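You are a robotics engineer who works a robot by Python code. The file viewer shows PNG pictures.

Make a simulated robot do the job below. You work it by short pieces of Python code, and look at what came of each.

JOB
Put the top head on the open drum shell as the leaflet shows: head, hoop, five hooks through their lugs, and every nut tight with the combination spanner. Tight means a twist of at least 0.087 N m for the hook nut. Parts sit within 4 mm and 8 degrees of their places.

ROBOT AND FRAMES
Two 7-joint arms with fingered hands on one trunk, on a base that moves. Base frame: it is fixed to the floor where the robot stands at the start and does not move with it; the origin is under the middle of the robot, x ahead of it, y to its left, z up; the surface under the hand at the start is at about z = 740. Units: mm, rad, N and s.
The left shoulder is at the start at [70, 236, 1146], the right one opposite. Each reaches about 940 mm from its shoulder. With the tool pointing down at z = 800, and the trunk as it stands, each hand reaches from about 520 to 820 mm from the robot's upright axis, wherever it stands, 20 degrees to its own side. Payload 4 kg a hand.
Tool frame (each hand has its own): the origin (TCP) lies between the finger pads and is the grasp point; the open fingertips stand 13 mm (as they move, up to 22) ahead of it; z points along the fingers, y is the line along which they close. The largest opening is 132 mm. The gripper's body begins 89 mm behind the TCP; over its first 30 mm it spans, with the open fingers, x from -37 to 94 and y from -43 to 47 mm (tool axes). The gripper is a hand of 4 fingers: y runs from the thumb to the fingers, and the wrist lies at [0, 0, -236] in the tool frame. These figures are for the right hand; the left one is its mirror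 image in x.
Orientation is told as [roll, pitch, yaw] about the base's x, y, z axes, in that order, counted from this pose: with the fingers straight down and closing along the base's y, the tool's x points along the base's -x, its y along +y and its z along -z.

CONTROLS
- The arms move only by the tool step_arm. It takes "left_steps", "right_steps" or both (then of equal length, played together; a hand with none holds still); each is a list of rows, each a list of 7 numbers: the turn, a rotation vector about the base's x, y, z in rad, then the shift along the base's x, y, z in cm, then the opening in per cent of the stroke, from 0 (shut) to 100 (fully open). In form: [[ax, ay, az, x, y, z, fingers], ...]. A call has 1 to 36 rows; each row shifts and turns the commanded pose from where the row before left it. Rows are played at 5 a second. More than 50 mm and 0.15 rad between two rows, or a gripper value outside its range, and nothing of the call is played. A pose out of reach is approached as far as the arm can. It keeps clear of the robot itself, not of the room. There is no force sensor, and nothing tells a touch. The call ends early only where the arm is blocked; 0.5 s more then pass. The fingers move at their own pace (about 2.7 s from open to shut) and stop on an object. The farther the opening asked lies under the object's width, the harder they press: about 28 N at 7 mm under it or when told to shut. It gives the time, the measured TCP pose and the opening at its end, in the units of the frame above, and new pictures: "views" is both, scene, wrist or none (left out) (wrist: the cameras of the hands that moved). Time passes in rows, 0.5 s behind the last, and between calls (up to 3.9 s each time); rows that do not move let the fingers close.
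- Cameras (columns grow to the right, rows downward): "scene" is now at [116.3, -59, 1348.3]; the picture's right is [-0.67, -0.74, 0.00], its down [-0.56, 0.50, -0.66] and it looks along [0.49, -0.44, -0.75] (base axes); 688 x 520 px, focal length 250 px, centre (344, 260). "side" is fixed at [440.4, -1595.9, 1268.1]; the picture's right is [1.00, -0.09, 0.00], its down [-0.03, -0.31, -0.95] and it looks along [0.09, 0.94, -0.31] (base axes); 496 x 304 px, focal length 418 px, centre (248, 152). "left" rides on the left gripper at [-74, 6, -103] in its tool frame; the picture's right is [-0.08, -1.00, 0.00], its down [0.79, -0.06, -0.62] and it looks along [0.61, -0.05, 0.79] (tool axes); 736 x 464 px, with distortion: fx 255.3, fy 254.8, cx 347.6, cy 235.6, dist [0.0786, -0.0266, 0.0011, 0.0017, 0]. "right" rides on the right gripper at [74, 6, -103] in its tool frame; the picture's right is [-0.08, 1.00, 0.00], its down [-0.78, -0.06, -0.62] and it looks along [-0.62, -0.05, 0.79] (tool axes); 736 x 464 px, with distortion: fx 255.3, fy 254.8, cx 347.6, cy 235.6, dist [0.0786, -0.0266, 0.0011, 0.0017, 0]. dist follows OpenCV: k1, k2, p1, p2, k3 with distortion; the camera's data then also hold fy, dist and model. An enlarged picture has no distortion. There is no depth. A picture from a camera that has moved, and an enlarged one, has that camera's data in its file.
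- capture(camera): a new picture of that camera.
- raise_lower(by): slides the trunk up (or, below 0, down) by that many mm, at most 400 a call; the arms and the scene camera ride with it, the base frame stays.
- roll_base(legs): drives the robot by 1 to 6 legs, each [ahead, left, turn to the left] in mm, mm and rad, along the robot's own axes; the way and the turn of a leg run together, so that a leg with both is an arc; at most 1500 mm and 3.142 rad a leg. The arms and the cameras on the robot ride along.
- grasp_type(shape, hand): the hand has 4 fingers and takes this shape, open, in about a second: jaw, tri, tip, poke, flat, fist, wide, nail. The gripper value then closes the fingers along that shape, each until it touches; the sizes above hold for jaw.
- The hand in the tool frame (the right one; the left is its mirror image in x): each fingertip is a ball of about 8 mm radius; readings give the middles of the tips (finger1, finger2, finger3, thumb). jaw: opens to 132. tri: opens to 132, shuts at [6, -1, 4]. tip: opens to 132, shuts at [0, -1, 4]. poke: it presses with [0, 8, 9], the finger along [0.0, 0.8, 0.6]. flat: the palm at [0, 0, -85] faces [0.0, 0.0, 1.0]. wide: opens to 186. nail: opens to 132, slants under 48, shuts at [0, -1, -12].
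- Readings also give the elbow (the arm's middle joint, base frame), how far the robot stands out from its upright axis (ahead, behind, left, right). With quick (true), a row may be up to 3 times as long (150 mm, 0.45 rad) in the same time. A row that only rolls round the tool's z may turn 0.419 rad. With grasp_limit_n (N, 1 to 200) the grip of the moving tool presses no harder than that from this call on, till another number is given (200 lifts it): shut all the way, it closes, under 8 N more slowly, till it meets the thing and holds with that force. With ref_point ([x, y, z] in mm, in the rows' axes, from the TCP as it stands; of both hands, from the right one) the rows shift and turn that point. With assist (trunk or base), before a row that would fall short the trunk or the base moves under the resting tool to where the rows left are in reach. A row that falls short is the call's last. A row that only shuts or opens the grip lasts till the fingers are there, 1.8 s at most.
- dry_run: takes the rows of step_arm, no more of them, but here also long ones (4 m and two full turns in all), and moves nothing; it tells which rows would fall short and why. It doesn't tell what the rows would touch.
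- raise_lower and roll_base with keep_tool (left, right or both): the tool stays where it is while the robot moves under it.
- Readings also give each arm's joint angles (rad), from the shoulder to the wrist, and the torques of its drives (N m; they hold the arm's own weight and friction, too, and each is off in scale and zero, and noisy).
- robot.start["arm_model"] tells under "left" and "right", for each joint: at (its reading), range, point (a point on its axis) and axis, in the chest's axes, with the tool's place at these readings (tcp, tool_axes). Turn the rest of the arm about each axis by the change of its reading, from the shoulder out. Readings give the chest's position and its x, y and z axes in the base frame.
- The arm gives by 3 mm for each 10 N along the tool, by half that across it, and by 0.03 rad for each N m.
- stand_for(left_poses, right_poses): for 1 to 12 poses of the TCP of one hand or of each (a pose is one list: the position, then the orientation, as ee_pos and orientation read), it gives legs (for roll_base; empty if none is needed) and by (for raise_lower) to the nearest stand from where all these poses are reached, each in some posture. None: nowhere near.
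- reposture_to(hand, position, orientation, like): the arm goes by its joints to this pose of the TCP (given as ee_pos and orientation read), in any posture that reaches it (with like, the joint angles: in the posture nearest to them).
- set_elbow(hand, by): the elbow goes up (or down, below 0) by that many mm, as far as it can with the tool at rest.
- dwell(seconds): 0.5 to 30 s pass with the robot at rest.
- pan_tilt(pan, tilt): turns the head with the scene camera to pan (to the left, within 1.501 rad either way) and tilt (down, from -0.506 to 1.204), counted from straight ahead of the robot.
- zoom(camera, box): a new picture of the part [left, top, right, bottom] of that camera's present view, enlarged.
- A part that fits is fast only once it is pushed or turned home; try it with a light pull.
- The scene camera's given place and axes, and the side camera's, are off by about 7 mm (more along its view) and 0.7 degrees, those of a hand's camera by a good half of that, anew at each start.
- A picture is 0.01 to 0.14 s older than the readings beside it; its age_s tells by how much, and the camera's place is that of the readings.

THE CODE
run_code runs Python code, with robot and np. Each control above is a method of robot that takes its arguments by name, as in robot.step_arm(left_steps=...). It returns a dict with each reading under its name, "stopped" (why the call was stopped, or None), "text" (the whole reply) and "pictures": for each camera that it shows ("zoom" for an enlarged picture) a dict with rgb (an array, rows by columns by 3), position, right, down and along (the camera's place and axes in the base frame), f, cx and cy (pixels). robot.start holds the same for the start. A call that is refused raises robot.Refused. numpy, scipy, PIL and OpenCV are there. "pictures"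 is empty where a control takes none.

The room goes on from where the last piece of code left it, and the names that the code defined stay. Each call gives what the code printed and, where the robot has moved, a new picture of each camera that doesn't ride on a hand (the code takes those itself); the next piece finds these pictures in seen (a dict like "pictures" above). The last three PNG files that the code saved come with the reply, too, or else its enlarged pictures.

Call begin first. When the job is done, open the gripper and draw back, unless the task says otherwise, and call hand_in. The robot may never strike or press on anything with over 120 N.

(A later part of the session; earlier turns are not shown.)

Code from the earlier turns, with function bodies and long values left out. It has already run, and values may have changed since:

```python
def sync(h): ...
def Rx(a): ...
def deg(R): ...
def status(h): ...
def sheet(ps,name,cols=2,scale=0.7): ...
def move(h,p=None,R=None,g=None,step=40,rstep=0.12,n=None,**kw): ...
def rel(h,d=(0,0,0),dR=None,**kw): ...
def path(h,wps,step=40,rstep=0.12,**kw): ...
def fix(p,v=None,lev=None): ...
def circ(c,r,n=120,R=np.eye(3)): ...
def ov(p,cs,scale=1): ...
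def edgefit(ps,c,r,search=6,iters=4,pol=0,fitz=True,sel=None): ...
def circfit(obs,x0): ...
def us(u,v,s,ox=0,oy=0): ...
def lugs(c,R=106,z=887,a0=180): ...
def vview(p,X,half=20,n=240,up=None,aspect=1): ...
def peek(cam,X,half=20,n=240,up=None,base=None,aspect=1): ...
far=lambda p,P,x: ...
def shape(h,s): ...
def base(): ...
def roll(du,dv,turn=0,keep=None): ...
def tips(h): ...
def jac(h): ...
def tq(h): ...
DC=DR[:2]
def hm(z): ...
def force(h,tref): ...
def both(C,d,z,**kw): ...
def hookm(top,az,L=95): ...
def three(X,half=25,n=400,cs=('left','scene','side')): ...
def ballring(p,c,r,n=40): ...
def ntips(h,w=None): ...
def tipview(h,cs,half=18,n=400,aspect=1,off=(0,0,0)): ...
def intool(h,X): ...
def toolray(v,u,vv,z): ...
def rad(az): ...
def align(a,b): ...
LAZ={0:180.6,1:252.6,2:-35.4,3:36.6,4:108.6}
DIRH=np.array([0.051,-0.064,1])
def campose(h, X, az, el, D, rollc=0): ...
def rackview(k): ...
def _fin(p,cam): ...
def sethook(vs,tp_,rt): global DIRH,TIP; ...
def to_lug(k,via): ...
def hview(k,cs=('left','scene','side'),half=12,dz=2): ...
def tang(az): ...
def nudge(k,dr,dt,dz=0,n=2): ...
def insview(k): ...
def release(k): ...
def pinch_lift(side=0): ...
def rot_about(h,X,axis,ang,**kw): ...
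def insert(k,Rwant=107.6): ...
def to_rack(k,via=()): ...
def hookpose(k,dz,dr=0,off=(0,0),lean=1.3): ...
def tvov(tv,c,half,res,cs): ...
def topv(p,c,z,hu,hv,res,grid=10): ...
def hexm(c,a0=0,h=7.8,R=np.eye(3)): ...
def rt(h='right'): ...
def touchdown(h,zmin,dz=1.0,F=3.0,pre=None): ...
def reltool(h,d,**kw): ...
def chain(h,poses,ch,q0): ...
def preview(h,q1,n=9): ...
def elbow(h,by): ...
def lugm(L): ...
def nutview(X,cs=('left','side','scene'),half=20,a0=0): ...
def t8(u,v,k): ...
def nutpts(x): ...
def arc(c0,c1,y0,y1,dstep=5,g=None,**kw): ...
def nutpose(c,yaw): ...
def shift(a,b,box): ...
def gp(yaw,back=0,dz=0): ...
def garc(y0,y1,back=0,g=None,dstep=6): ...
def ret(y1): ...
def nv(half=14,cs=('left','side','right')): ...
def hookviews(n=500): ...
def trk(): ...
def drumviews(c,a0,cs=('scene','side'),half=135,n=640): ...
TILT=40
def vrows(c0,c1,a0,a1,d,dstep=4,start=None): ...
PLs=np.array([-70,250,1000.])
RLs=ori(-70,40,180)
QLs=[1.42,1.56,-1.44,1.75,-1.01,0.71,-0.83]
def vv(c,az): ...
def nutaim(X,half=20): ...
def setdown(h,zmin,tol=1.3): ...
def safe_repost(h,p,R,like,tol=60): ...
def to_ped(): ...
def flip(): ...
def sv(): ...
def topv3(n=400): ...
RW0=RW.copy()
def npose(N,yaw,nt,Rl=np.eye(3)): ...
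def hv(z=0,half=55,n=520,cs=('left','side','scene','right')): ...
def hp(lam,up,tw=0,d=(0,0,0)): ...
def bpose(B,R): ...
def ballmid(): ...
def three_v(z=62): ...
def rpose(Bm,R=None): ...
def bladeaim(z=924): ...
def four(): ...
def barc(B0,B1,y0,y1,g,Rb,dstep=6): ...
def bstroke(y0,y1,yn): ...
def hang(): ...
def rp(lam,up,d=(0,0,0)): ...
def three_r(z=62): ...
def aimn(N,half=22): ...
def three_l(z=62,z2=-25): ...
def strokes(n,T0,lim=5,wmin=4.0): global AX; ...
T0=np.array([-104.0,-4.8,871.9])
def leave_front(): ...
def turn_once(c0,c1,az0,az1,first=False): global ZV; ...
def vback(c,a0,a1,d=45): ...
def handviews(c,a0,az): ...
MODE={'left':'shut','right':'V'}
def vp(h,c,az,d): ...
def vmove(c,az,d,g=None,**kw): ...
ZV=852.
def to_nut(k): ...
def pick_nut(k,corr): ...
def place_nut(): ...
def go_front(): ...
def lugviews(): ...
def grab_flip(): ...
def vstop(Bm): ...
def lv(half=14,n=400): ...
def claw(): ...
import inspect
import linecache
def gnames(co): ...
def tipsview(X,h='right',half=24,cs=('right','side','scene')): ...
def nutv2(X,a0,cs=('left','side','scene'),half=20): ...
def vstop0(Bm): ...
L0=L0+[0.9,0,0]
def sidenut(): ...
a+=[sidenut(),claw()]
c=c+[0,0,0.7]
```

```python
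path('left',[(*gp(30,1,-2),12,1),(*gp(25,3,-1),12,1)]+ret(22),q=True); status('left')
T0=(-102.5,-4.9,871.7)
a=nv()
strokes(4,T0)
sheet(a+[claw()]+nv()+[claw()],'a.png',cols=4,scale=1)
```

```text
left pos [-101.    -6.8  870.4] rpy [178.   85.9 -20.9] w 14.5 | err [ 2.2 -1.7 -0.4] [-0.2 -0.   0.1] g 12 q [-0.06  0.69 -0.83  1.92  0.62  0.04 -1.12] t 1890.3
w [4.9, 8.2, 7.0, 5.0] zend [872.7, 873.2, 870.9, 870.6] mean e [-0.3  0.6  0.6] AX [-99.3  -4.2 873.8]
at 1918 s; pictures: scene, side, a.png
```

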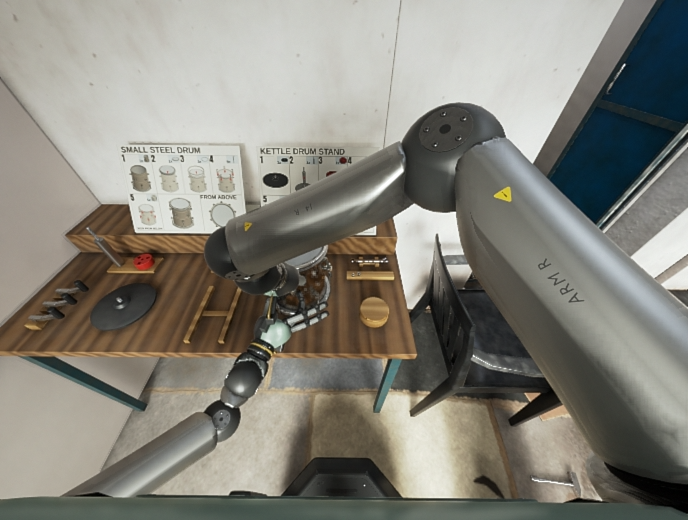

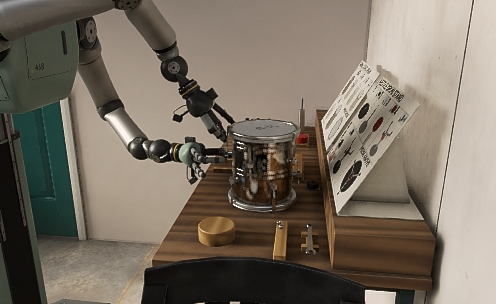

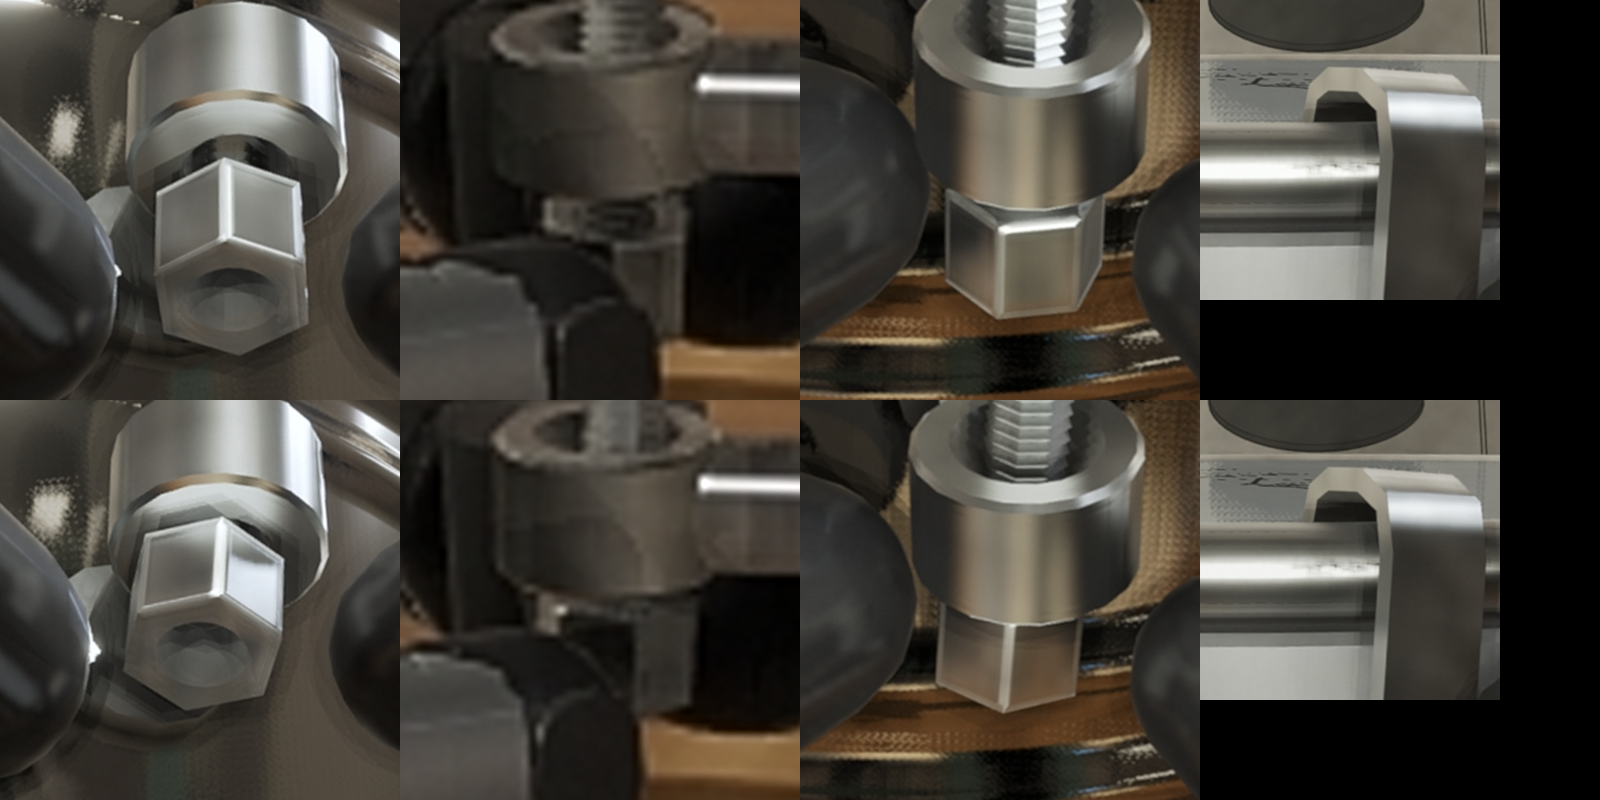

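```python
RW=Rx(-3)@RW0
T0=(-102.3,-5.2,872.4)
strokes(6,T0)
sheet(nv()+[claw()]+hookviews(400),'a.png',cols=4,scale=1)
```

```text
w [6.5, 7.3, 5.5, 8.3, 8.1, 5.6] zend [870.9, 870.5, 871.9, 872.0, 872.4, 872.0] mean e [-0.2  0.   0.4] AX [-99.7  -4.1 877.2]
at 1960 s; pictures: scene, side, a.png
```

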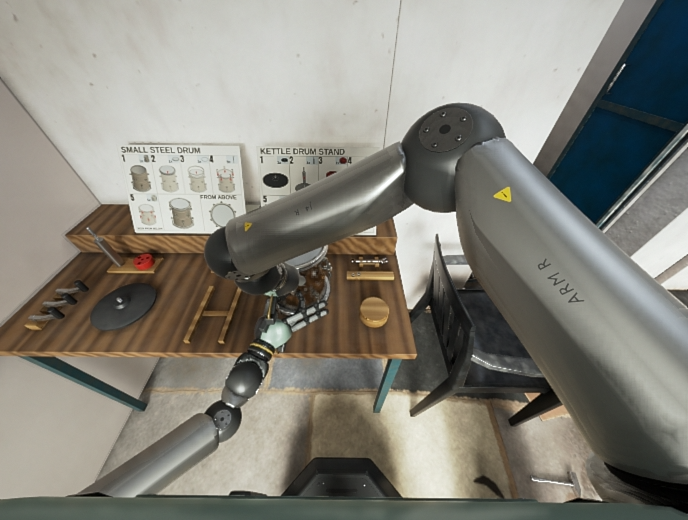

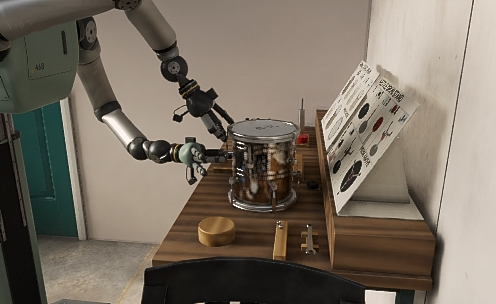

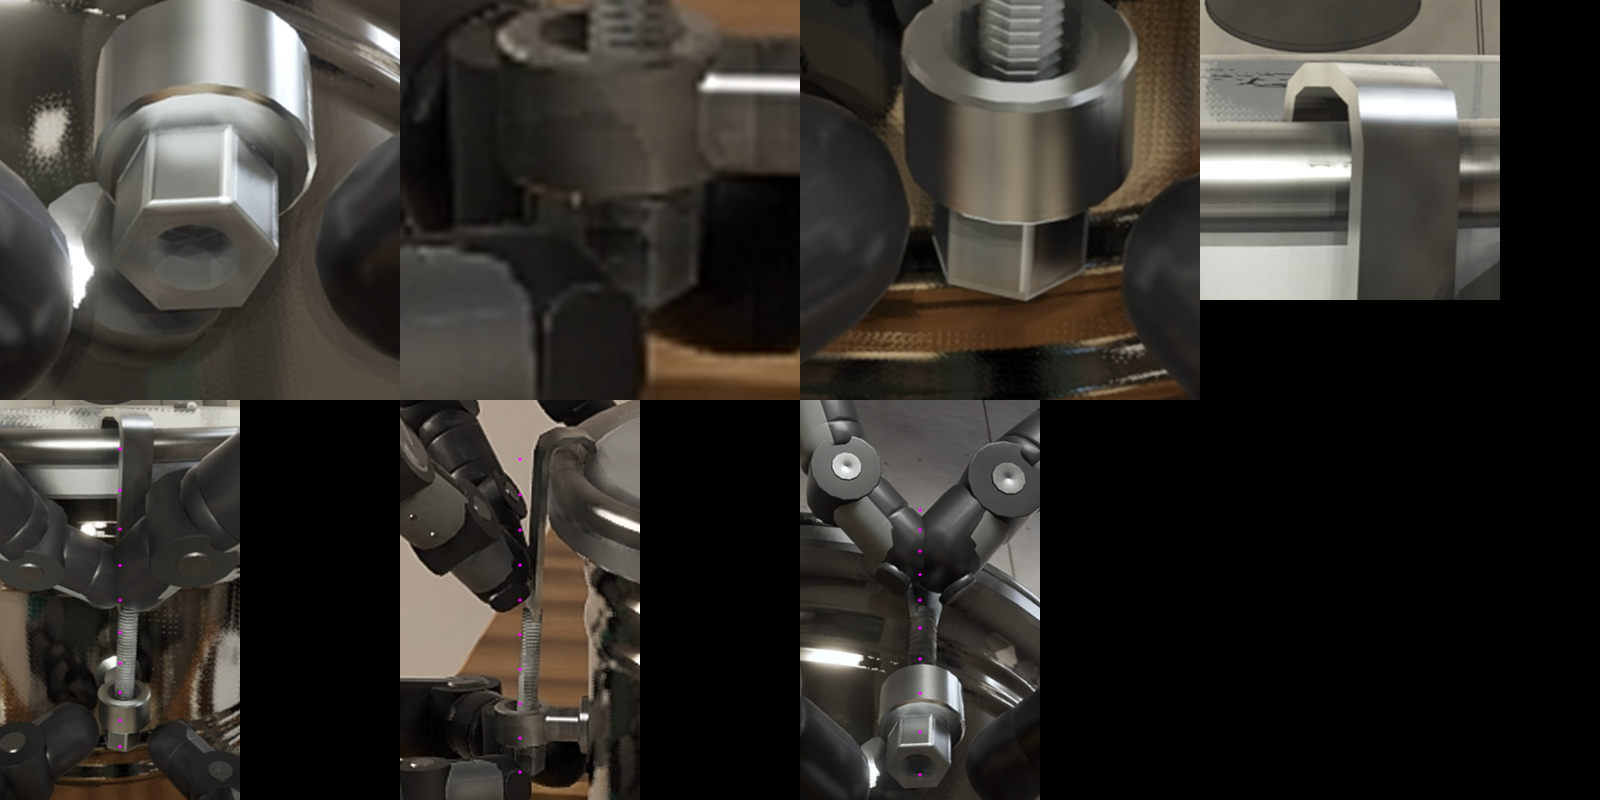

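```python
T0=(-102.3,-5.4,872.4)
strokes(14,T0)
sheet(nv()+[claw()]+hookviews(400),'a.png',cols=4,scale=1)
```

```text
w [8.0, 5.6, 7.0, 7.1, 6.4, 7.4, 6.4, 8.5, 6.2, 5.6, 6.6, 6.5, 6.5, 5.9] zend [872.7, 871.7, 872.7, 872.7, 871.9, 872.0, 872.6, 874.3, 873.0, 873.3, 872.8, 873.2, 873.7, 871.6] mean e [-0.  -0.2  0.7] AX [-99.9  -5.3 886.9]
at 2058 s; pictures: scene, side, a.png
```

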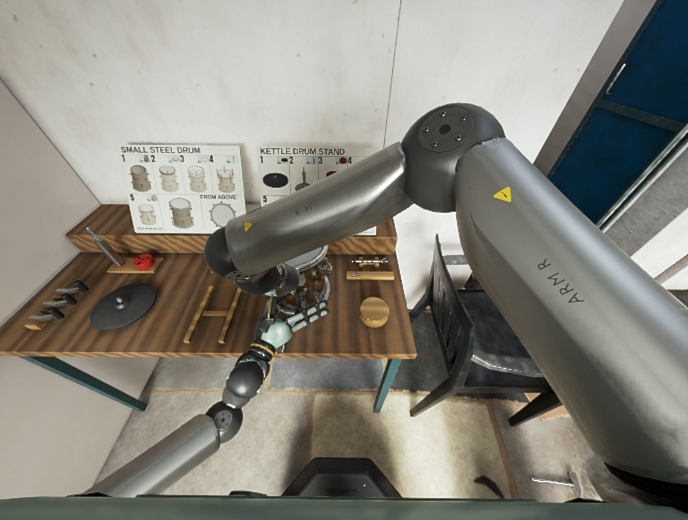

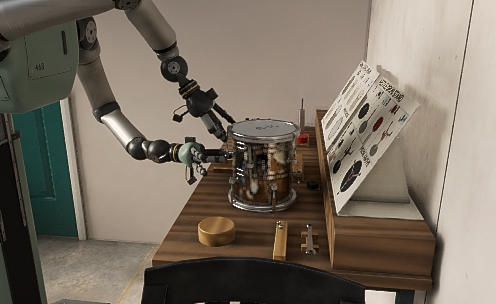

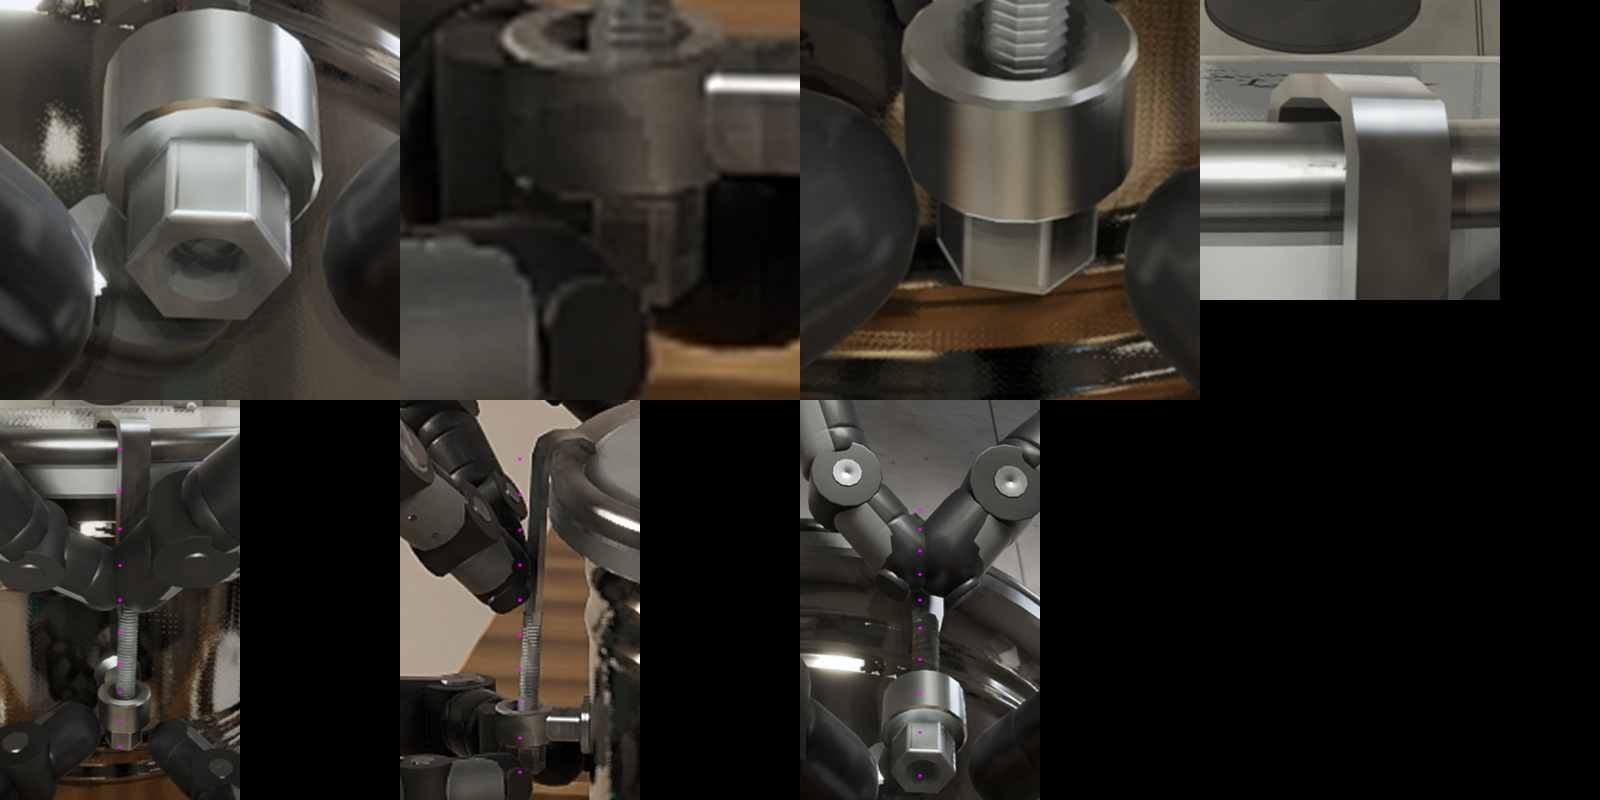

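```python
T0=(-102.0,-5.4,872.4)
strokes(12,T0)
sheet(nv()+[claw()]+hookviews(400)+[sidenut()],'a.png',cols=4,scale=1)
```

```text
narrow
w [6.2, 6.3, 7.7, 4.7, 6.0, 6.4, 7.3, 6.1, 3.8] zend [872.4, 872.1, 871.7, 870.8, 872.9, 871.9, 873.8, 872.5, 871.4] mean e [-0.   0.2  0.6] AX [-99.9  -4.6 892.6]
at 2119 s; pictures: scene, side, a.png
```

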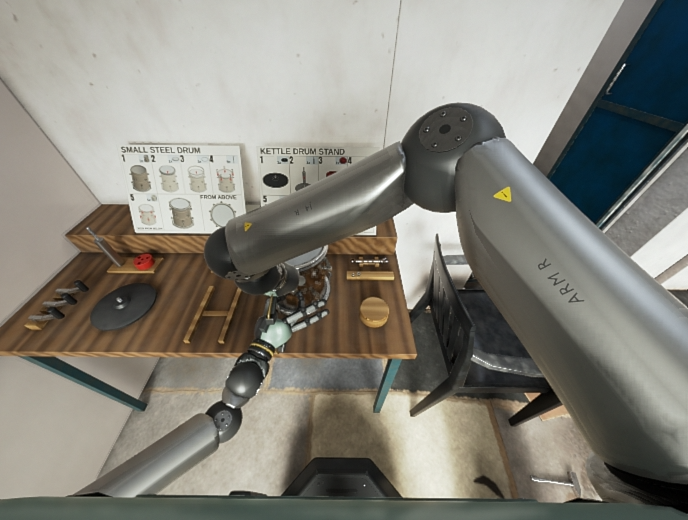

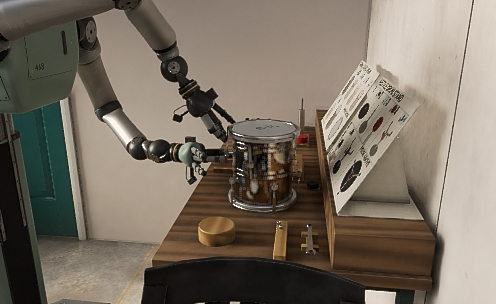

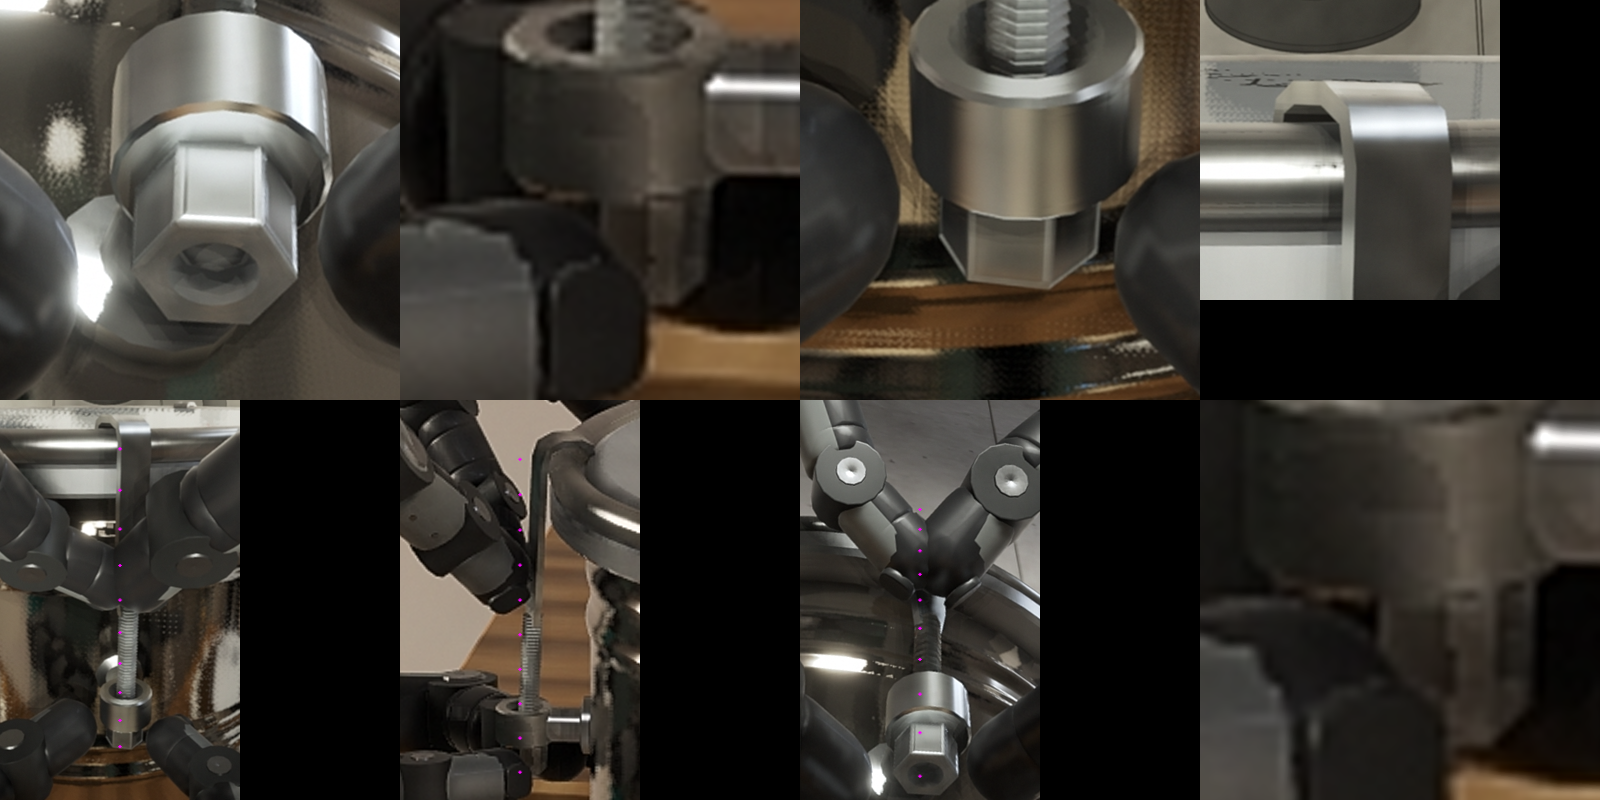

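```python
T0=(-101.7,-5.3,872.9)
strokes(6,T0,wmin=3)
sync('left'); sync('right')
reltool('left',[0,0,-14],n=3,q=True)
rel('right',[-8,0,0],n=3,q=True)
sheet(nv()+[claw()]+hookviews(400)+[sidenut()],'a.png',cols=4,scale=1)
```

```text
w [7.8, 6.9, 6.9, 6.6, 7.2, 6.5] zend [873.4, 873.3, 872.3, 871.9, 872.5, 871.6] mean e [0.1 0.1 0.3] AX [-99.6  -4.3 895.6]
at 2173 s; pictures: scene, side, a.png
```

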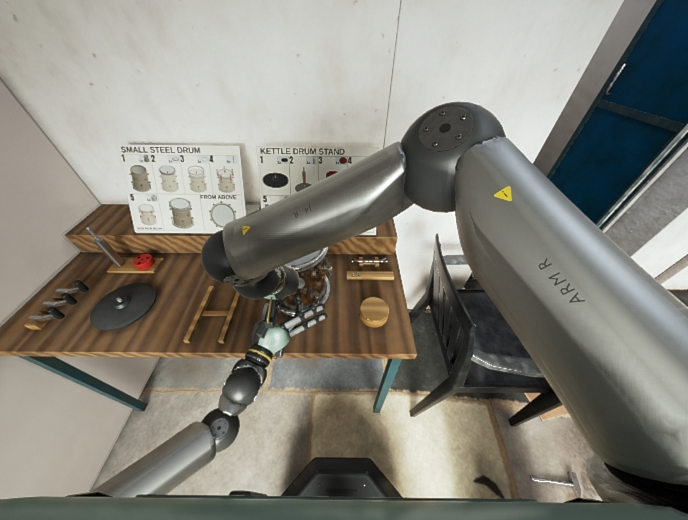

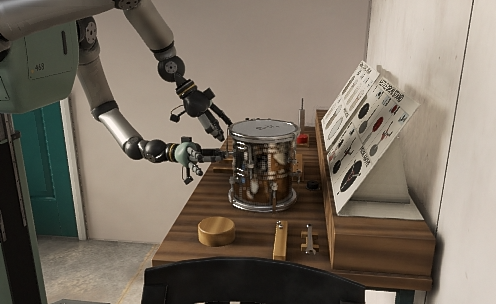

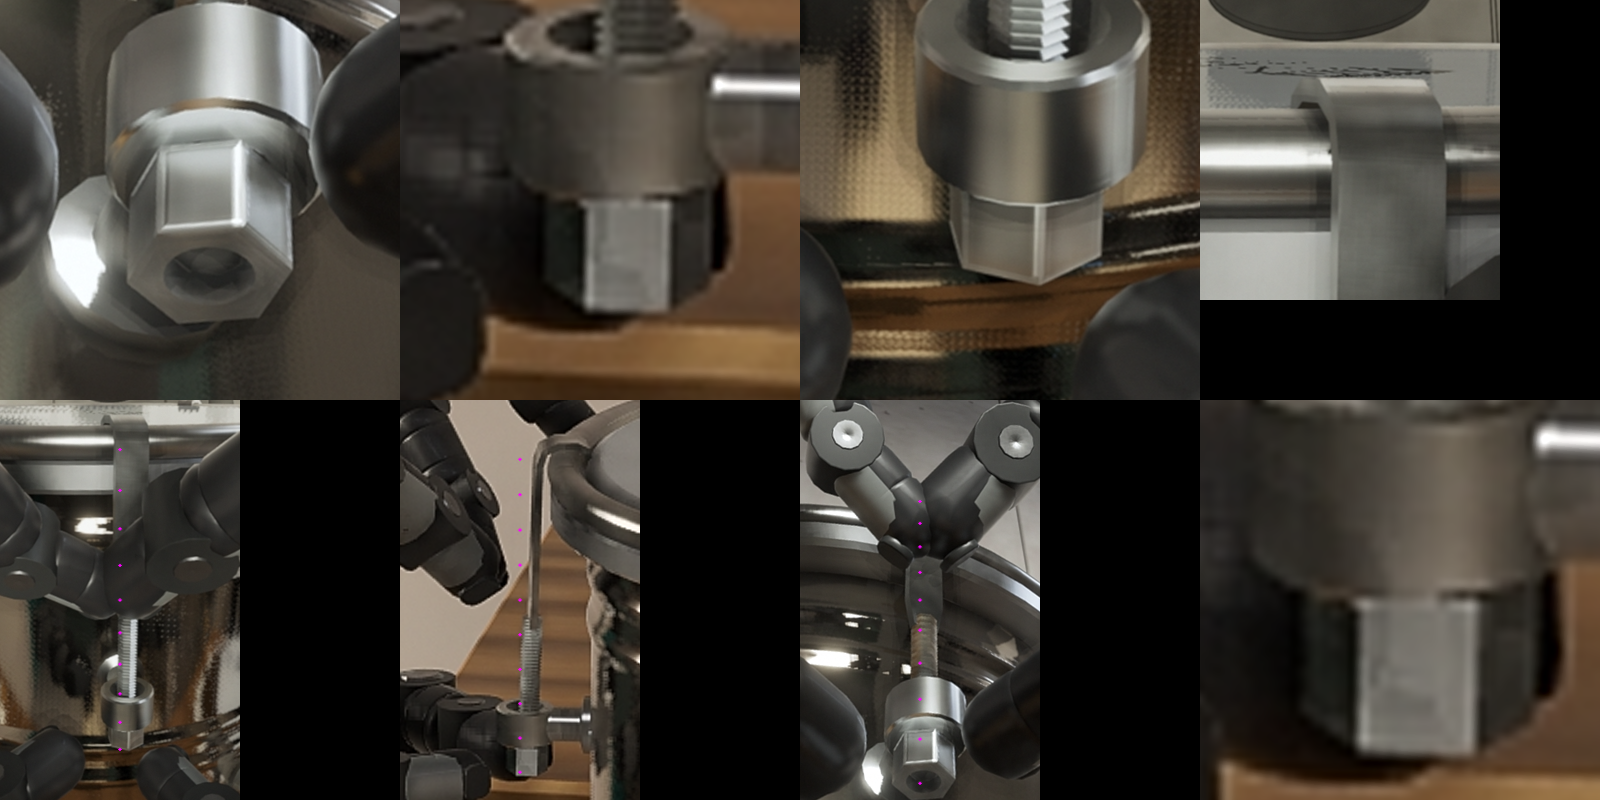

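```python
RW=RW0
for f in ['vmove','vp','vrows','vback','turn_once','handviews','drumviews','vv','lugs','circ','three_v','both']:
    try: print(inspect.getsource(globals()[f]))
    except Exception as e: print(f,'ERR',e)
print(MODE,ZV,DC,LAZ,PLs,deg(RLs),TILT,DIRH)
ks=[k for k in linecache.cache if k.startswith('code') and any('turn_once(' in l or 'vrows(' in l for l in linecache.getlines(k))]
print(ks)
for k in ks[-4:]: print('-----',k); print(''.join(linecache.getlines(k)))
```

```text
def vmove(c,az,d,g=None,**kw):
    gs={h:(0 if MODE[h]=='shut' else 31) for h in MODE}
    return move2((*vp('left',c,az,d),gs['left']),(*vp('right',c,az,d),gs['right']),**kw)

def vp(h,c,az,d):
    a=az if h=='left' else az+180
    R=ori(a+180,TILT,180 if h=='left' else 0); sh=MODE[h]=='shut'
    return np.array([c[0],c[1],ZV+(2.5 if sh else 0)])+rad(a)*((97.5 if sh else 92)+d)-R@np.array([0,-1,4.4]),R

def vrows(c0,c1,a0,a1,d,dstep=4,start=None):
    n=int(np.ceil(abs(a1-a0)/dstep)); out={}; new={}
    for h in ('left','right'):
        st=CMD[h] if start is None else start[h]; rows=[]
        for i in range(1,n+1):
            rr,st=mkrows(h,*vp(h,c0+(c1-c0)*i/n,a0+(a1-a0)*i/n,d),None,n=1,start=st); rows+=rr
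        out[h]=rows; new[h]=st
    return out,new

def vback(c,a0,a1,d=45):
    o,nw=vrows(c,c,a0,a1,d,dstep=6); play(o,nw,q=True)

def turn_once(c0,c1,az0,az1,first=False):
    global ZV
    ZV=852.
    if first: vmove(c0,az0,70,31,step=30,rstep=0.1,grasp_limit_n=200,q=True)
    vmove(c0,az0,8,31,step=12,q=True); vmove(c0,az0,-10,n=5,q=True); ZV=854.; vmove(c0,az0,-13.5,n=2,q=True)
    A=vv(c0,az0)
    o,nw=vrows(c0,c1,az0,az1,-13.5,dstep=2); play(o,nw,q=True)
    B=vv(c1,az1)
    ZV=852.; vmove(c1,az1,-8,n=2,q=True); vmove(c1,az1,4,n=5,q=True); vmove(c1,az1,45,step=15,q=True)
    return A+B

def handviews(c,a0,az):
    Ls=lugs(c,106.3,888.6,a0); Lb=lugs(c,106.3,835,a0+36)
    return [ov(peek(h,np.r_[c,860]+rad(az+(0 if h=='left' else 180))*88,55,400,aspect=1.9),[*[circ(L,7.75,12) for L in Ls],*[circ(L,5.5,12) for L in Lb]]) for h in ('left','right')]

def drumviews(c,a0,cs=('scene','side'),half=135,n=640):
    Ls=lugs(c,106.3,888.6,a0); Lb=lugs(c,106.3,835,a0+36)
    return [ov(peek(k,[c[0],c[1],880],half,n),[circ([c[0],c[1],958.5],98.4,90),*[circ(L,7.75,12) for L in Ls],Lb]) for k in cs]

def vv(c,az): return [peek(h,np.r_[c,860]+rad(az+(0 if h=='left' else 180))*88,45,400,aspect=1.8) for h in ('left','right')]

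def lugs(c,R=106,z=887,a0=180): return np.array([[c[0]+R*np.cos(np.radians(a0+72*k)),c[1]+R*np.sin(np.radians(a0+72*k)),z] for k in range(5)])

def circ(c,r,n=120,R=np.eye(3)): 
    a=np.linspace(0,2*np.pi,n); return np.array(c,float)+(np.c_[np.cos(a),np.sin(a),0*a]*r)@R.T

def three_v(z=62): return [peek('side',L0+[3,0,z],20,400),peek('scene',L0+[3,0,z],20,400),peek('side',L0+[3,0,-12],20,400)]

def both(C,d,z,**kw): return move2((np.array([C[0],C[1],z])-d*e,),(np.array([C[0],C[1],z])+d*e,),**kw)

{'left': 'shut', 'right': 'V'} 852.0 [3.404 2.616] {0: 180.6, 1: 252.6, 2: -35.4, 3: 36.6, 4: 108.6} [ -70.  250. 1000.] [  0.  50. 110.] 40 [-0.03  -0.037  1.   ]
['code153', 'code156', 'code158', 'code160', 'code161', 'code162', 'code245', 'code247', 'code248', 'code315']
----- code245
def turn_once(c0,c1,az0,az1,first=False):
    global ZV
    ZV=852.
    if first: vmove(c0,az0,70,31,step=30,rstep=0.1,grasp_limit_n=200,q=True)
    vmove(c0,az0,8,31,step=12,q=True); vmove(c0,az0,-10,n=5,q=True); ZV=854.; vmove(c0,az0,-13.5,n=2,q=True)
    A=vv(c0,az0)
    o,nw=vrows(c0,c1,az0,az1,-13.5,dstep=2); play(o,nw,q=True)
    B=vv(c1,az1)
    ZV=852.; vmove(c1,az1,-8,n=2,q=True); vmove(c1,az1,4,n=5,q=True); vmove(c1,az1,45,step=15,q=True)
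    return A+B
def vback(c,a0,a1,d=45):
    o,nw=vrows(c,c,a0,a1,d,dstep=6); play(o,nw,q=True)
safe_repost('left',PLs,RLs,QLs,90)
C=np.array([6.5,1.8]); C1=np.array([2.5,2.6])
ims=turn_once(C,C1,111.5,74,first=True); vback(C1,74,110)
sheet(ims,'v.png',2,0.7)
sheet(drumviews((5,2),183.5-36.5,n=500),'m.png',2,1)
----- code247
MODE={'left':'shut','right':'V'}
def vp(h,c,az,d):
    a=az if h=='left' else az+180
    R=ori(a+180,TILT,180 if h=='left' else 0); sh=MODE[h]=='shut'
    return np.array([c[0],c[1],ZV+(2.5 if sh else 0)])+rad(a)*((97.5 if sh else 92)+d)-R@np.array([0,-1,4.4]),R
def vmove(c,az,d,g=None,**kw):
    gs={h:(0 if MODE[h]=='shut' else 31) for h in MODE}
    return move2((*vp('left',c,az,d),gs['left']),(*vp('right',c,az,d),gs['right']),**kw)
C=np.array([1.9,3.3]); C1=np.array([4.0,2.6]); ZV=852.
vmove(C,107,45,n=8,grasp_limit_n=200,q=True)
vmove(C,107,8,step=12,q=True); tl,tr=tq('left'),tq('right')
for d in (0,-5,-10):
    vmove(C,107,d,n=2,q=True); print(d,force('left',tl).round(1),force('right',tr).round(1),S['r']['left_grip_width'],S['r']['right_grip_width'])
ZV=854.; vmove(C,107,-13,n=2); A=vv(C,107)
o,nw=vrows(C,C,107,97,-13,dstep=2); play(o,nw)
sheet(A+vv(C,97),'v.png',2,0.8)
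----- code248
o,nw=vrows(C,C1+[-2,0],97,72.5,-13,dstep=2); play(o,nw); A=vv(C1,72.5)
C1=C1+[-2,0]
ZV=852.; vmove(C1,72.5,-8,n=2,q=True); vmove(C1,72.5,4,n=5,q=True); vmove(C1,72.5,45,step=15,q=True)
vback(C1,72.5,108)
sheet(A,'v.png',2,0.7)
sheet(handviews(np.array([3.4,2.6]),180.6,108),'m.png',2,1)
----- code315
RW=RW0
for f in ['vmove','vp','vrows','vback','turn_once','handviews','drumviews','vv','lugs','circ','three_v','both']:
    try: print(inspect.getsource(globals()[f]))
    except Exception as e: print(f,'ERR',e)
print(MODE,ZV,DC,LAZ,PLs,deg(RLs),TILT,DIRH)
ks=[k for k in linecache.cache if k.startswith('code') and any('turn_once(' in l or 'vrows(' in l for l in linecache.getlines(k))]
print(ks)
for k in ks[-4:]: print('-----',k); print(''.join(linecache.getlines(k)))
at 2173 s; pictures: none, as the robot has not moved
```

```python
leave_front()
safe_repost('left',PLs,RLs,QLs,90)
status('right'); status('left'); print(base())
C=np.array([8.6,2.0])
sheet(drumviews(C,184,n=640),'m.png',2,1)
```

```text
q [ 0.05  1.37 -1.26  2.23  1.02  0.13 -0.8 ] e 0.0 dev 10
left pos [-200.1  109.1  951. ] rpy [178.4  86.1 -26.5] w 38.8 | err [-0.1 -0.9  1. ] [-0.   0.2  0.1] g 31 q [ 0.    1.38 -1.22  2.23  1.02  0.13 -0.8 ] t 2185.2
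left pos [-167.1  240.6  998.6] rpy [  0.4  50.2 110.4] w 38.9 | err [-0.1  0.6 -1.4] [-0.3  0.2  0.1] g 31 q [-0.14  1.94 -0.31  1.82 -0.28  0.86 -0.5 ] t 2188.0
base (array([-553.855, -131.838]), np.float64(-0.14323944878270595))
left pos [-67.3 255.8 999.2] rpy [  0.1  50.  110.1] w 38.9 | err [0. 0. 0.] [0. 0. 0.] g 31 q [-0.14  1.94 -0.31  1.82 -0.28  0.86 -0.51] t 2189.8
right pos [ -29.7 -214.9  979.8] rpy [ -0.2 -38.2  50.1] w 40.0 | err [0. 0. 0.] [0. 0. 0.] g 31 q [ 2.01  0.87 -2.11  2.23 -0.64 -0.18  0.4 ] t 2189.8
q [ 1.22  1.57 -1.25  1.77 -1.    0.7  -0.81] e 0.0 dev 42
left pos [ -69.1  250.  1000.1] rpy [  0.   50.3 110.3] w 38.9 | err [ 0.9 -0.   0.1] [-0.3 -0.1  0.3] g 31 q [ 0.74  1.59 -0.77  1.78 -0.98  0.72 -0.8 ] t 2193.2
right pos [ -29.6 -214.9  979.7] rpy [ -0.2 -38.2  50.1] w 40.0 | err [ 0.1  0.  -0.1] [0. 0. 0.] g 31 q [ 2.02  0.87 -2.11  2.23 -0.65 -0.17  0.41] t 2193.2
left pos [ -69.1  250.  1000.1] rpy [  0.   50.3 110.3] w 38.9 | err [ 0.9 -0.   0.1] [-0.3 -0.1  0.3] g 31 q [ 0.74  1.59 -0.77  1.78 -0.98  0.72 -0.8 ] t 2193.2
(array([-554.05 , -131.882]), np.float64(-0.14323944878270595))
at 2193 s; pictures: scene, side, m.png
```

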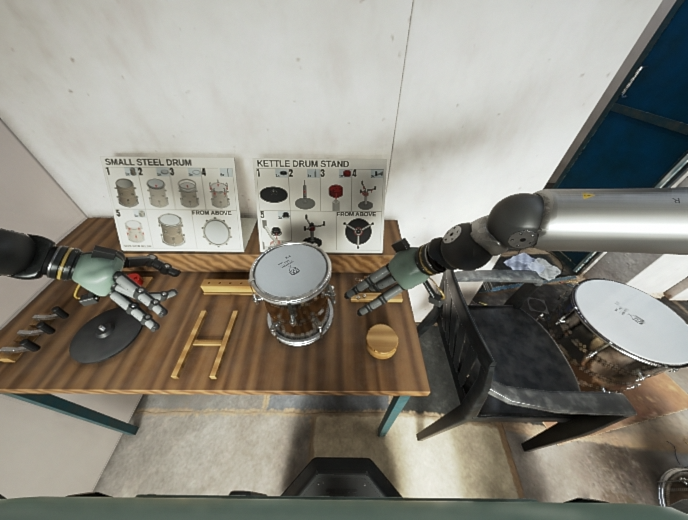

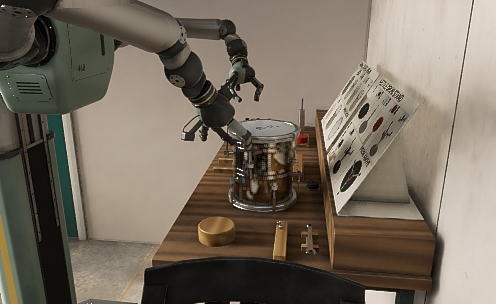

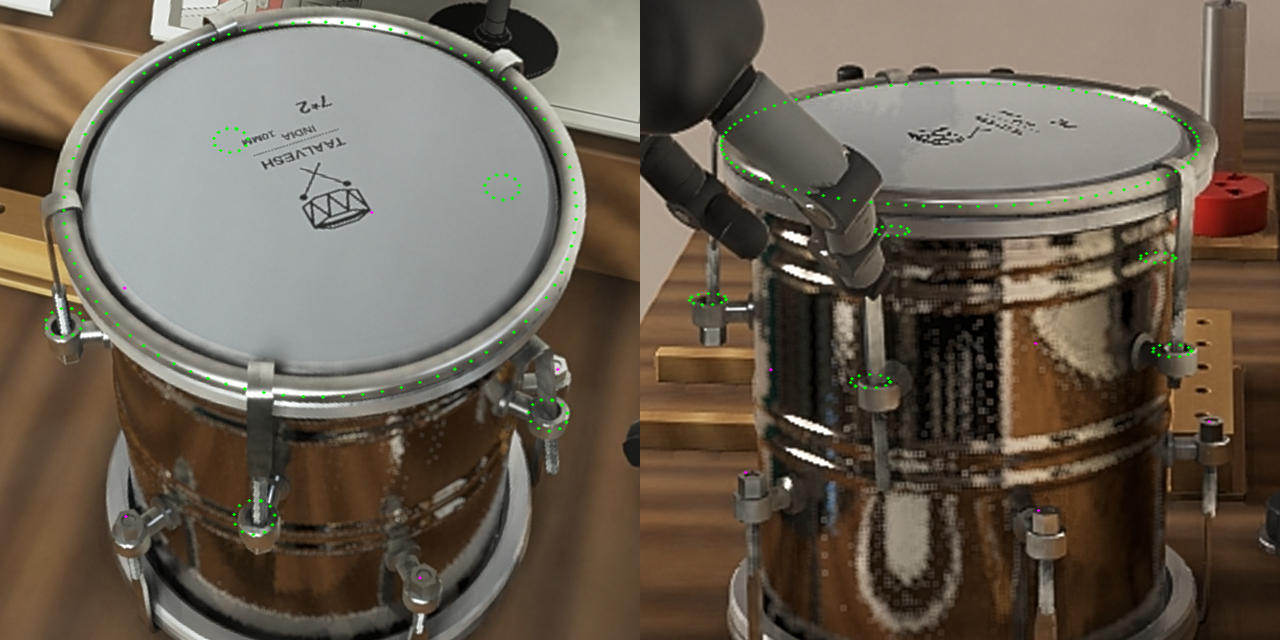

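```python
MODE={'left':'V','right':'shut'}; ZV=852.
C=np.array([9.5,2.0])
vmove(C,112,70,step=30,rstep=0.1,grasp_limit_n=200,q=True)
vmove(C,112,45,n=4,q=True)
vmove(C,112,12,step=12)
sheet(handviews(C,185,112)+[peek('side',[-10,-100,880],60,400,aspect=1.9),peek('scene',[-10,-100,880],60,400,aspect=1.9)],'m.png',2,1)
```

```text
left pos [-31.7 101.  854.8] rpy [  0.5  50.1 112.3] w 38.9 | err [-0.  -0.2 -0. ] [-0.2  0.2 -0.1] g 31 q [ 0.62  1.22 -0.9   1.83 -0.76  0.26 -0.73] t 2198.5
right pos [  50.9 -102.8  856.5] rpy [  0.2 -50.  111.7] w 0.3 | err [ 0.1  0.3 -0.8] [-0.1  0.1 -0.1] g 0 q [ 1.57  0.26 -2.21  1.03 -0.27  1.   -0.6 ] t 2198.5
at 2198 s; pictures: scene, side, m.png
```

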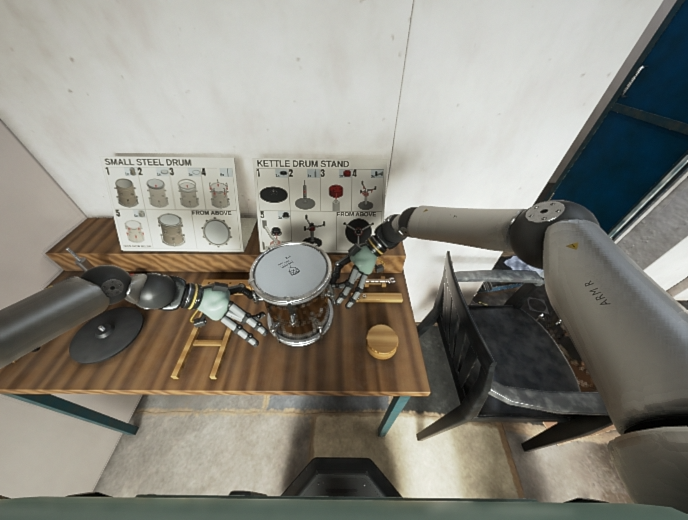

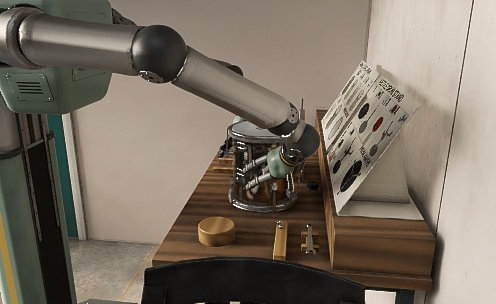

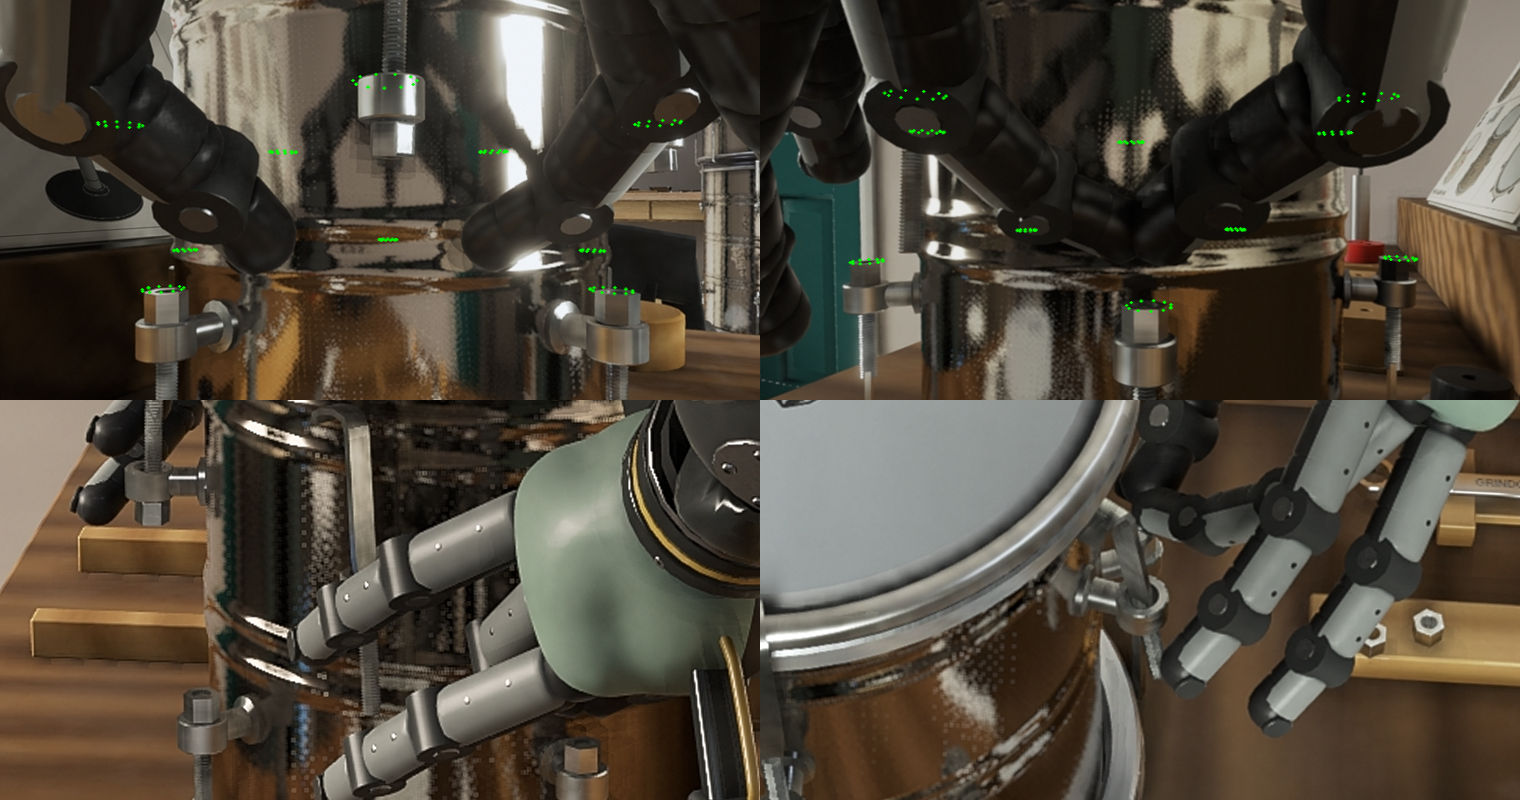

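```python
C1=np.array([3.0,2.6])
ims=turn_once(C,C1,112,73.5); vback(C1,73.5,110)
sheet(ims,'v.png',2,0.7)
sheet(drumviews((4,2.6),185-36.5,n=500)+handviews(np.array([4,2.6]),148.5,110),'m.png',2,1)
```

```text
at 2212 s; pictures: scene, side, v.png, m.png
```

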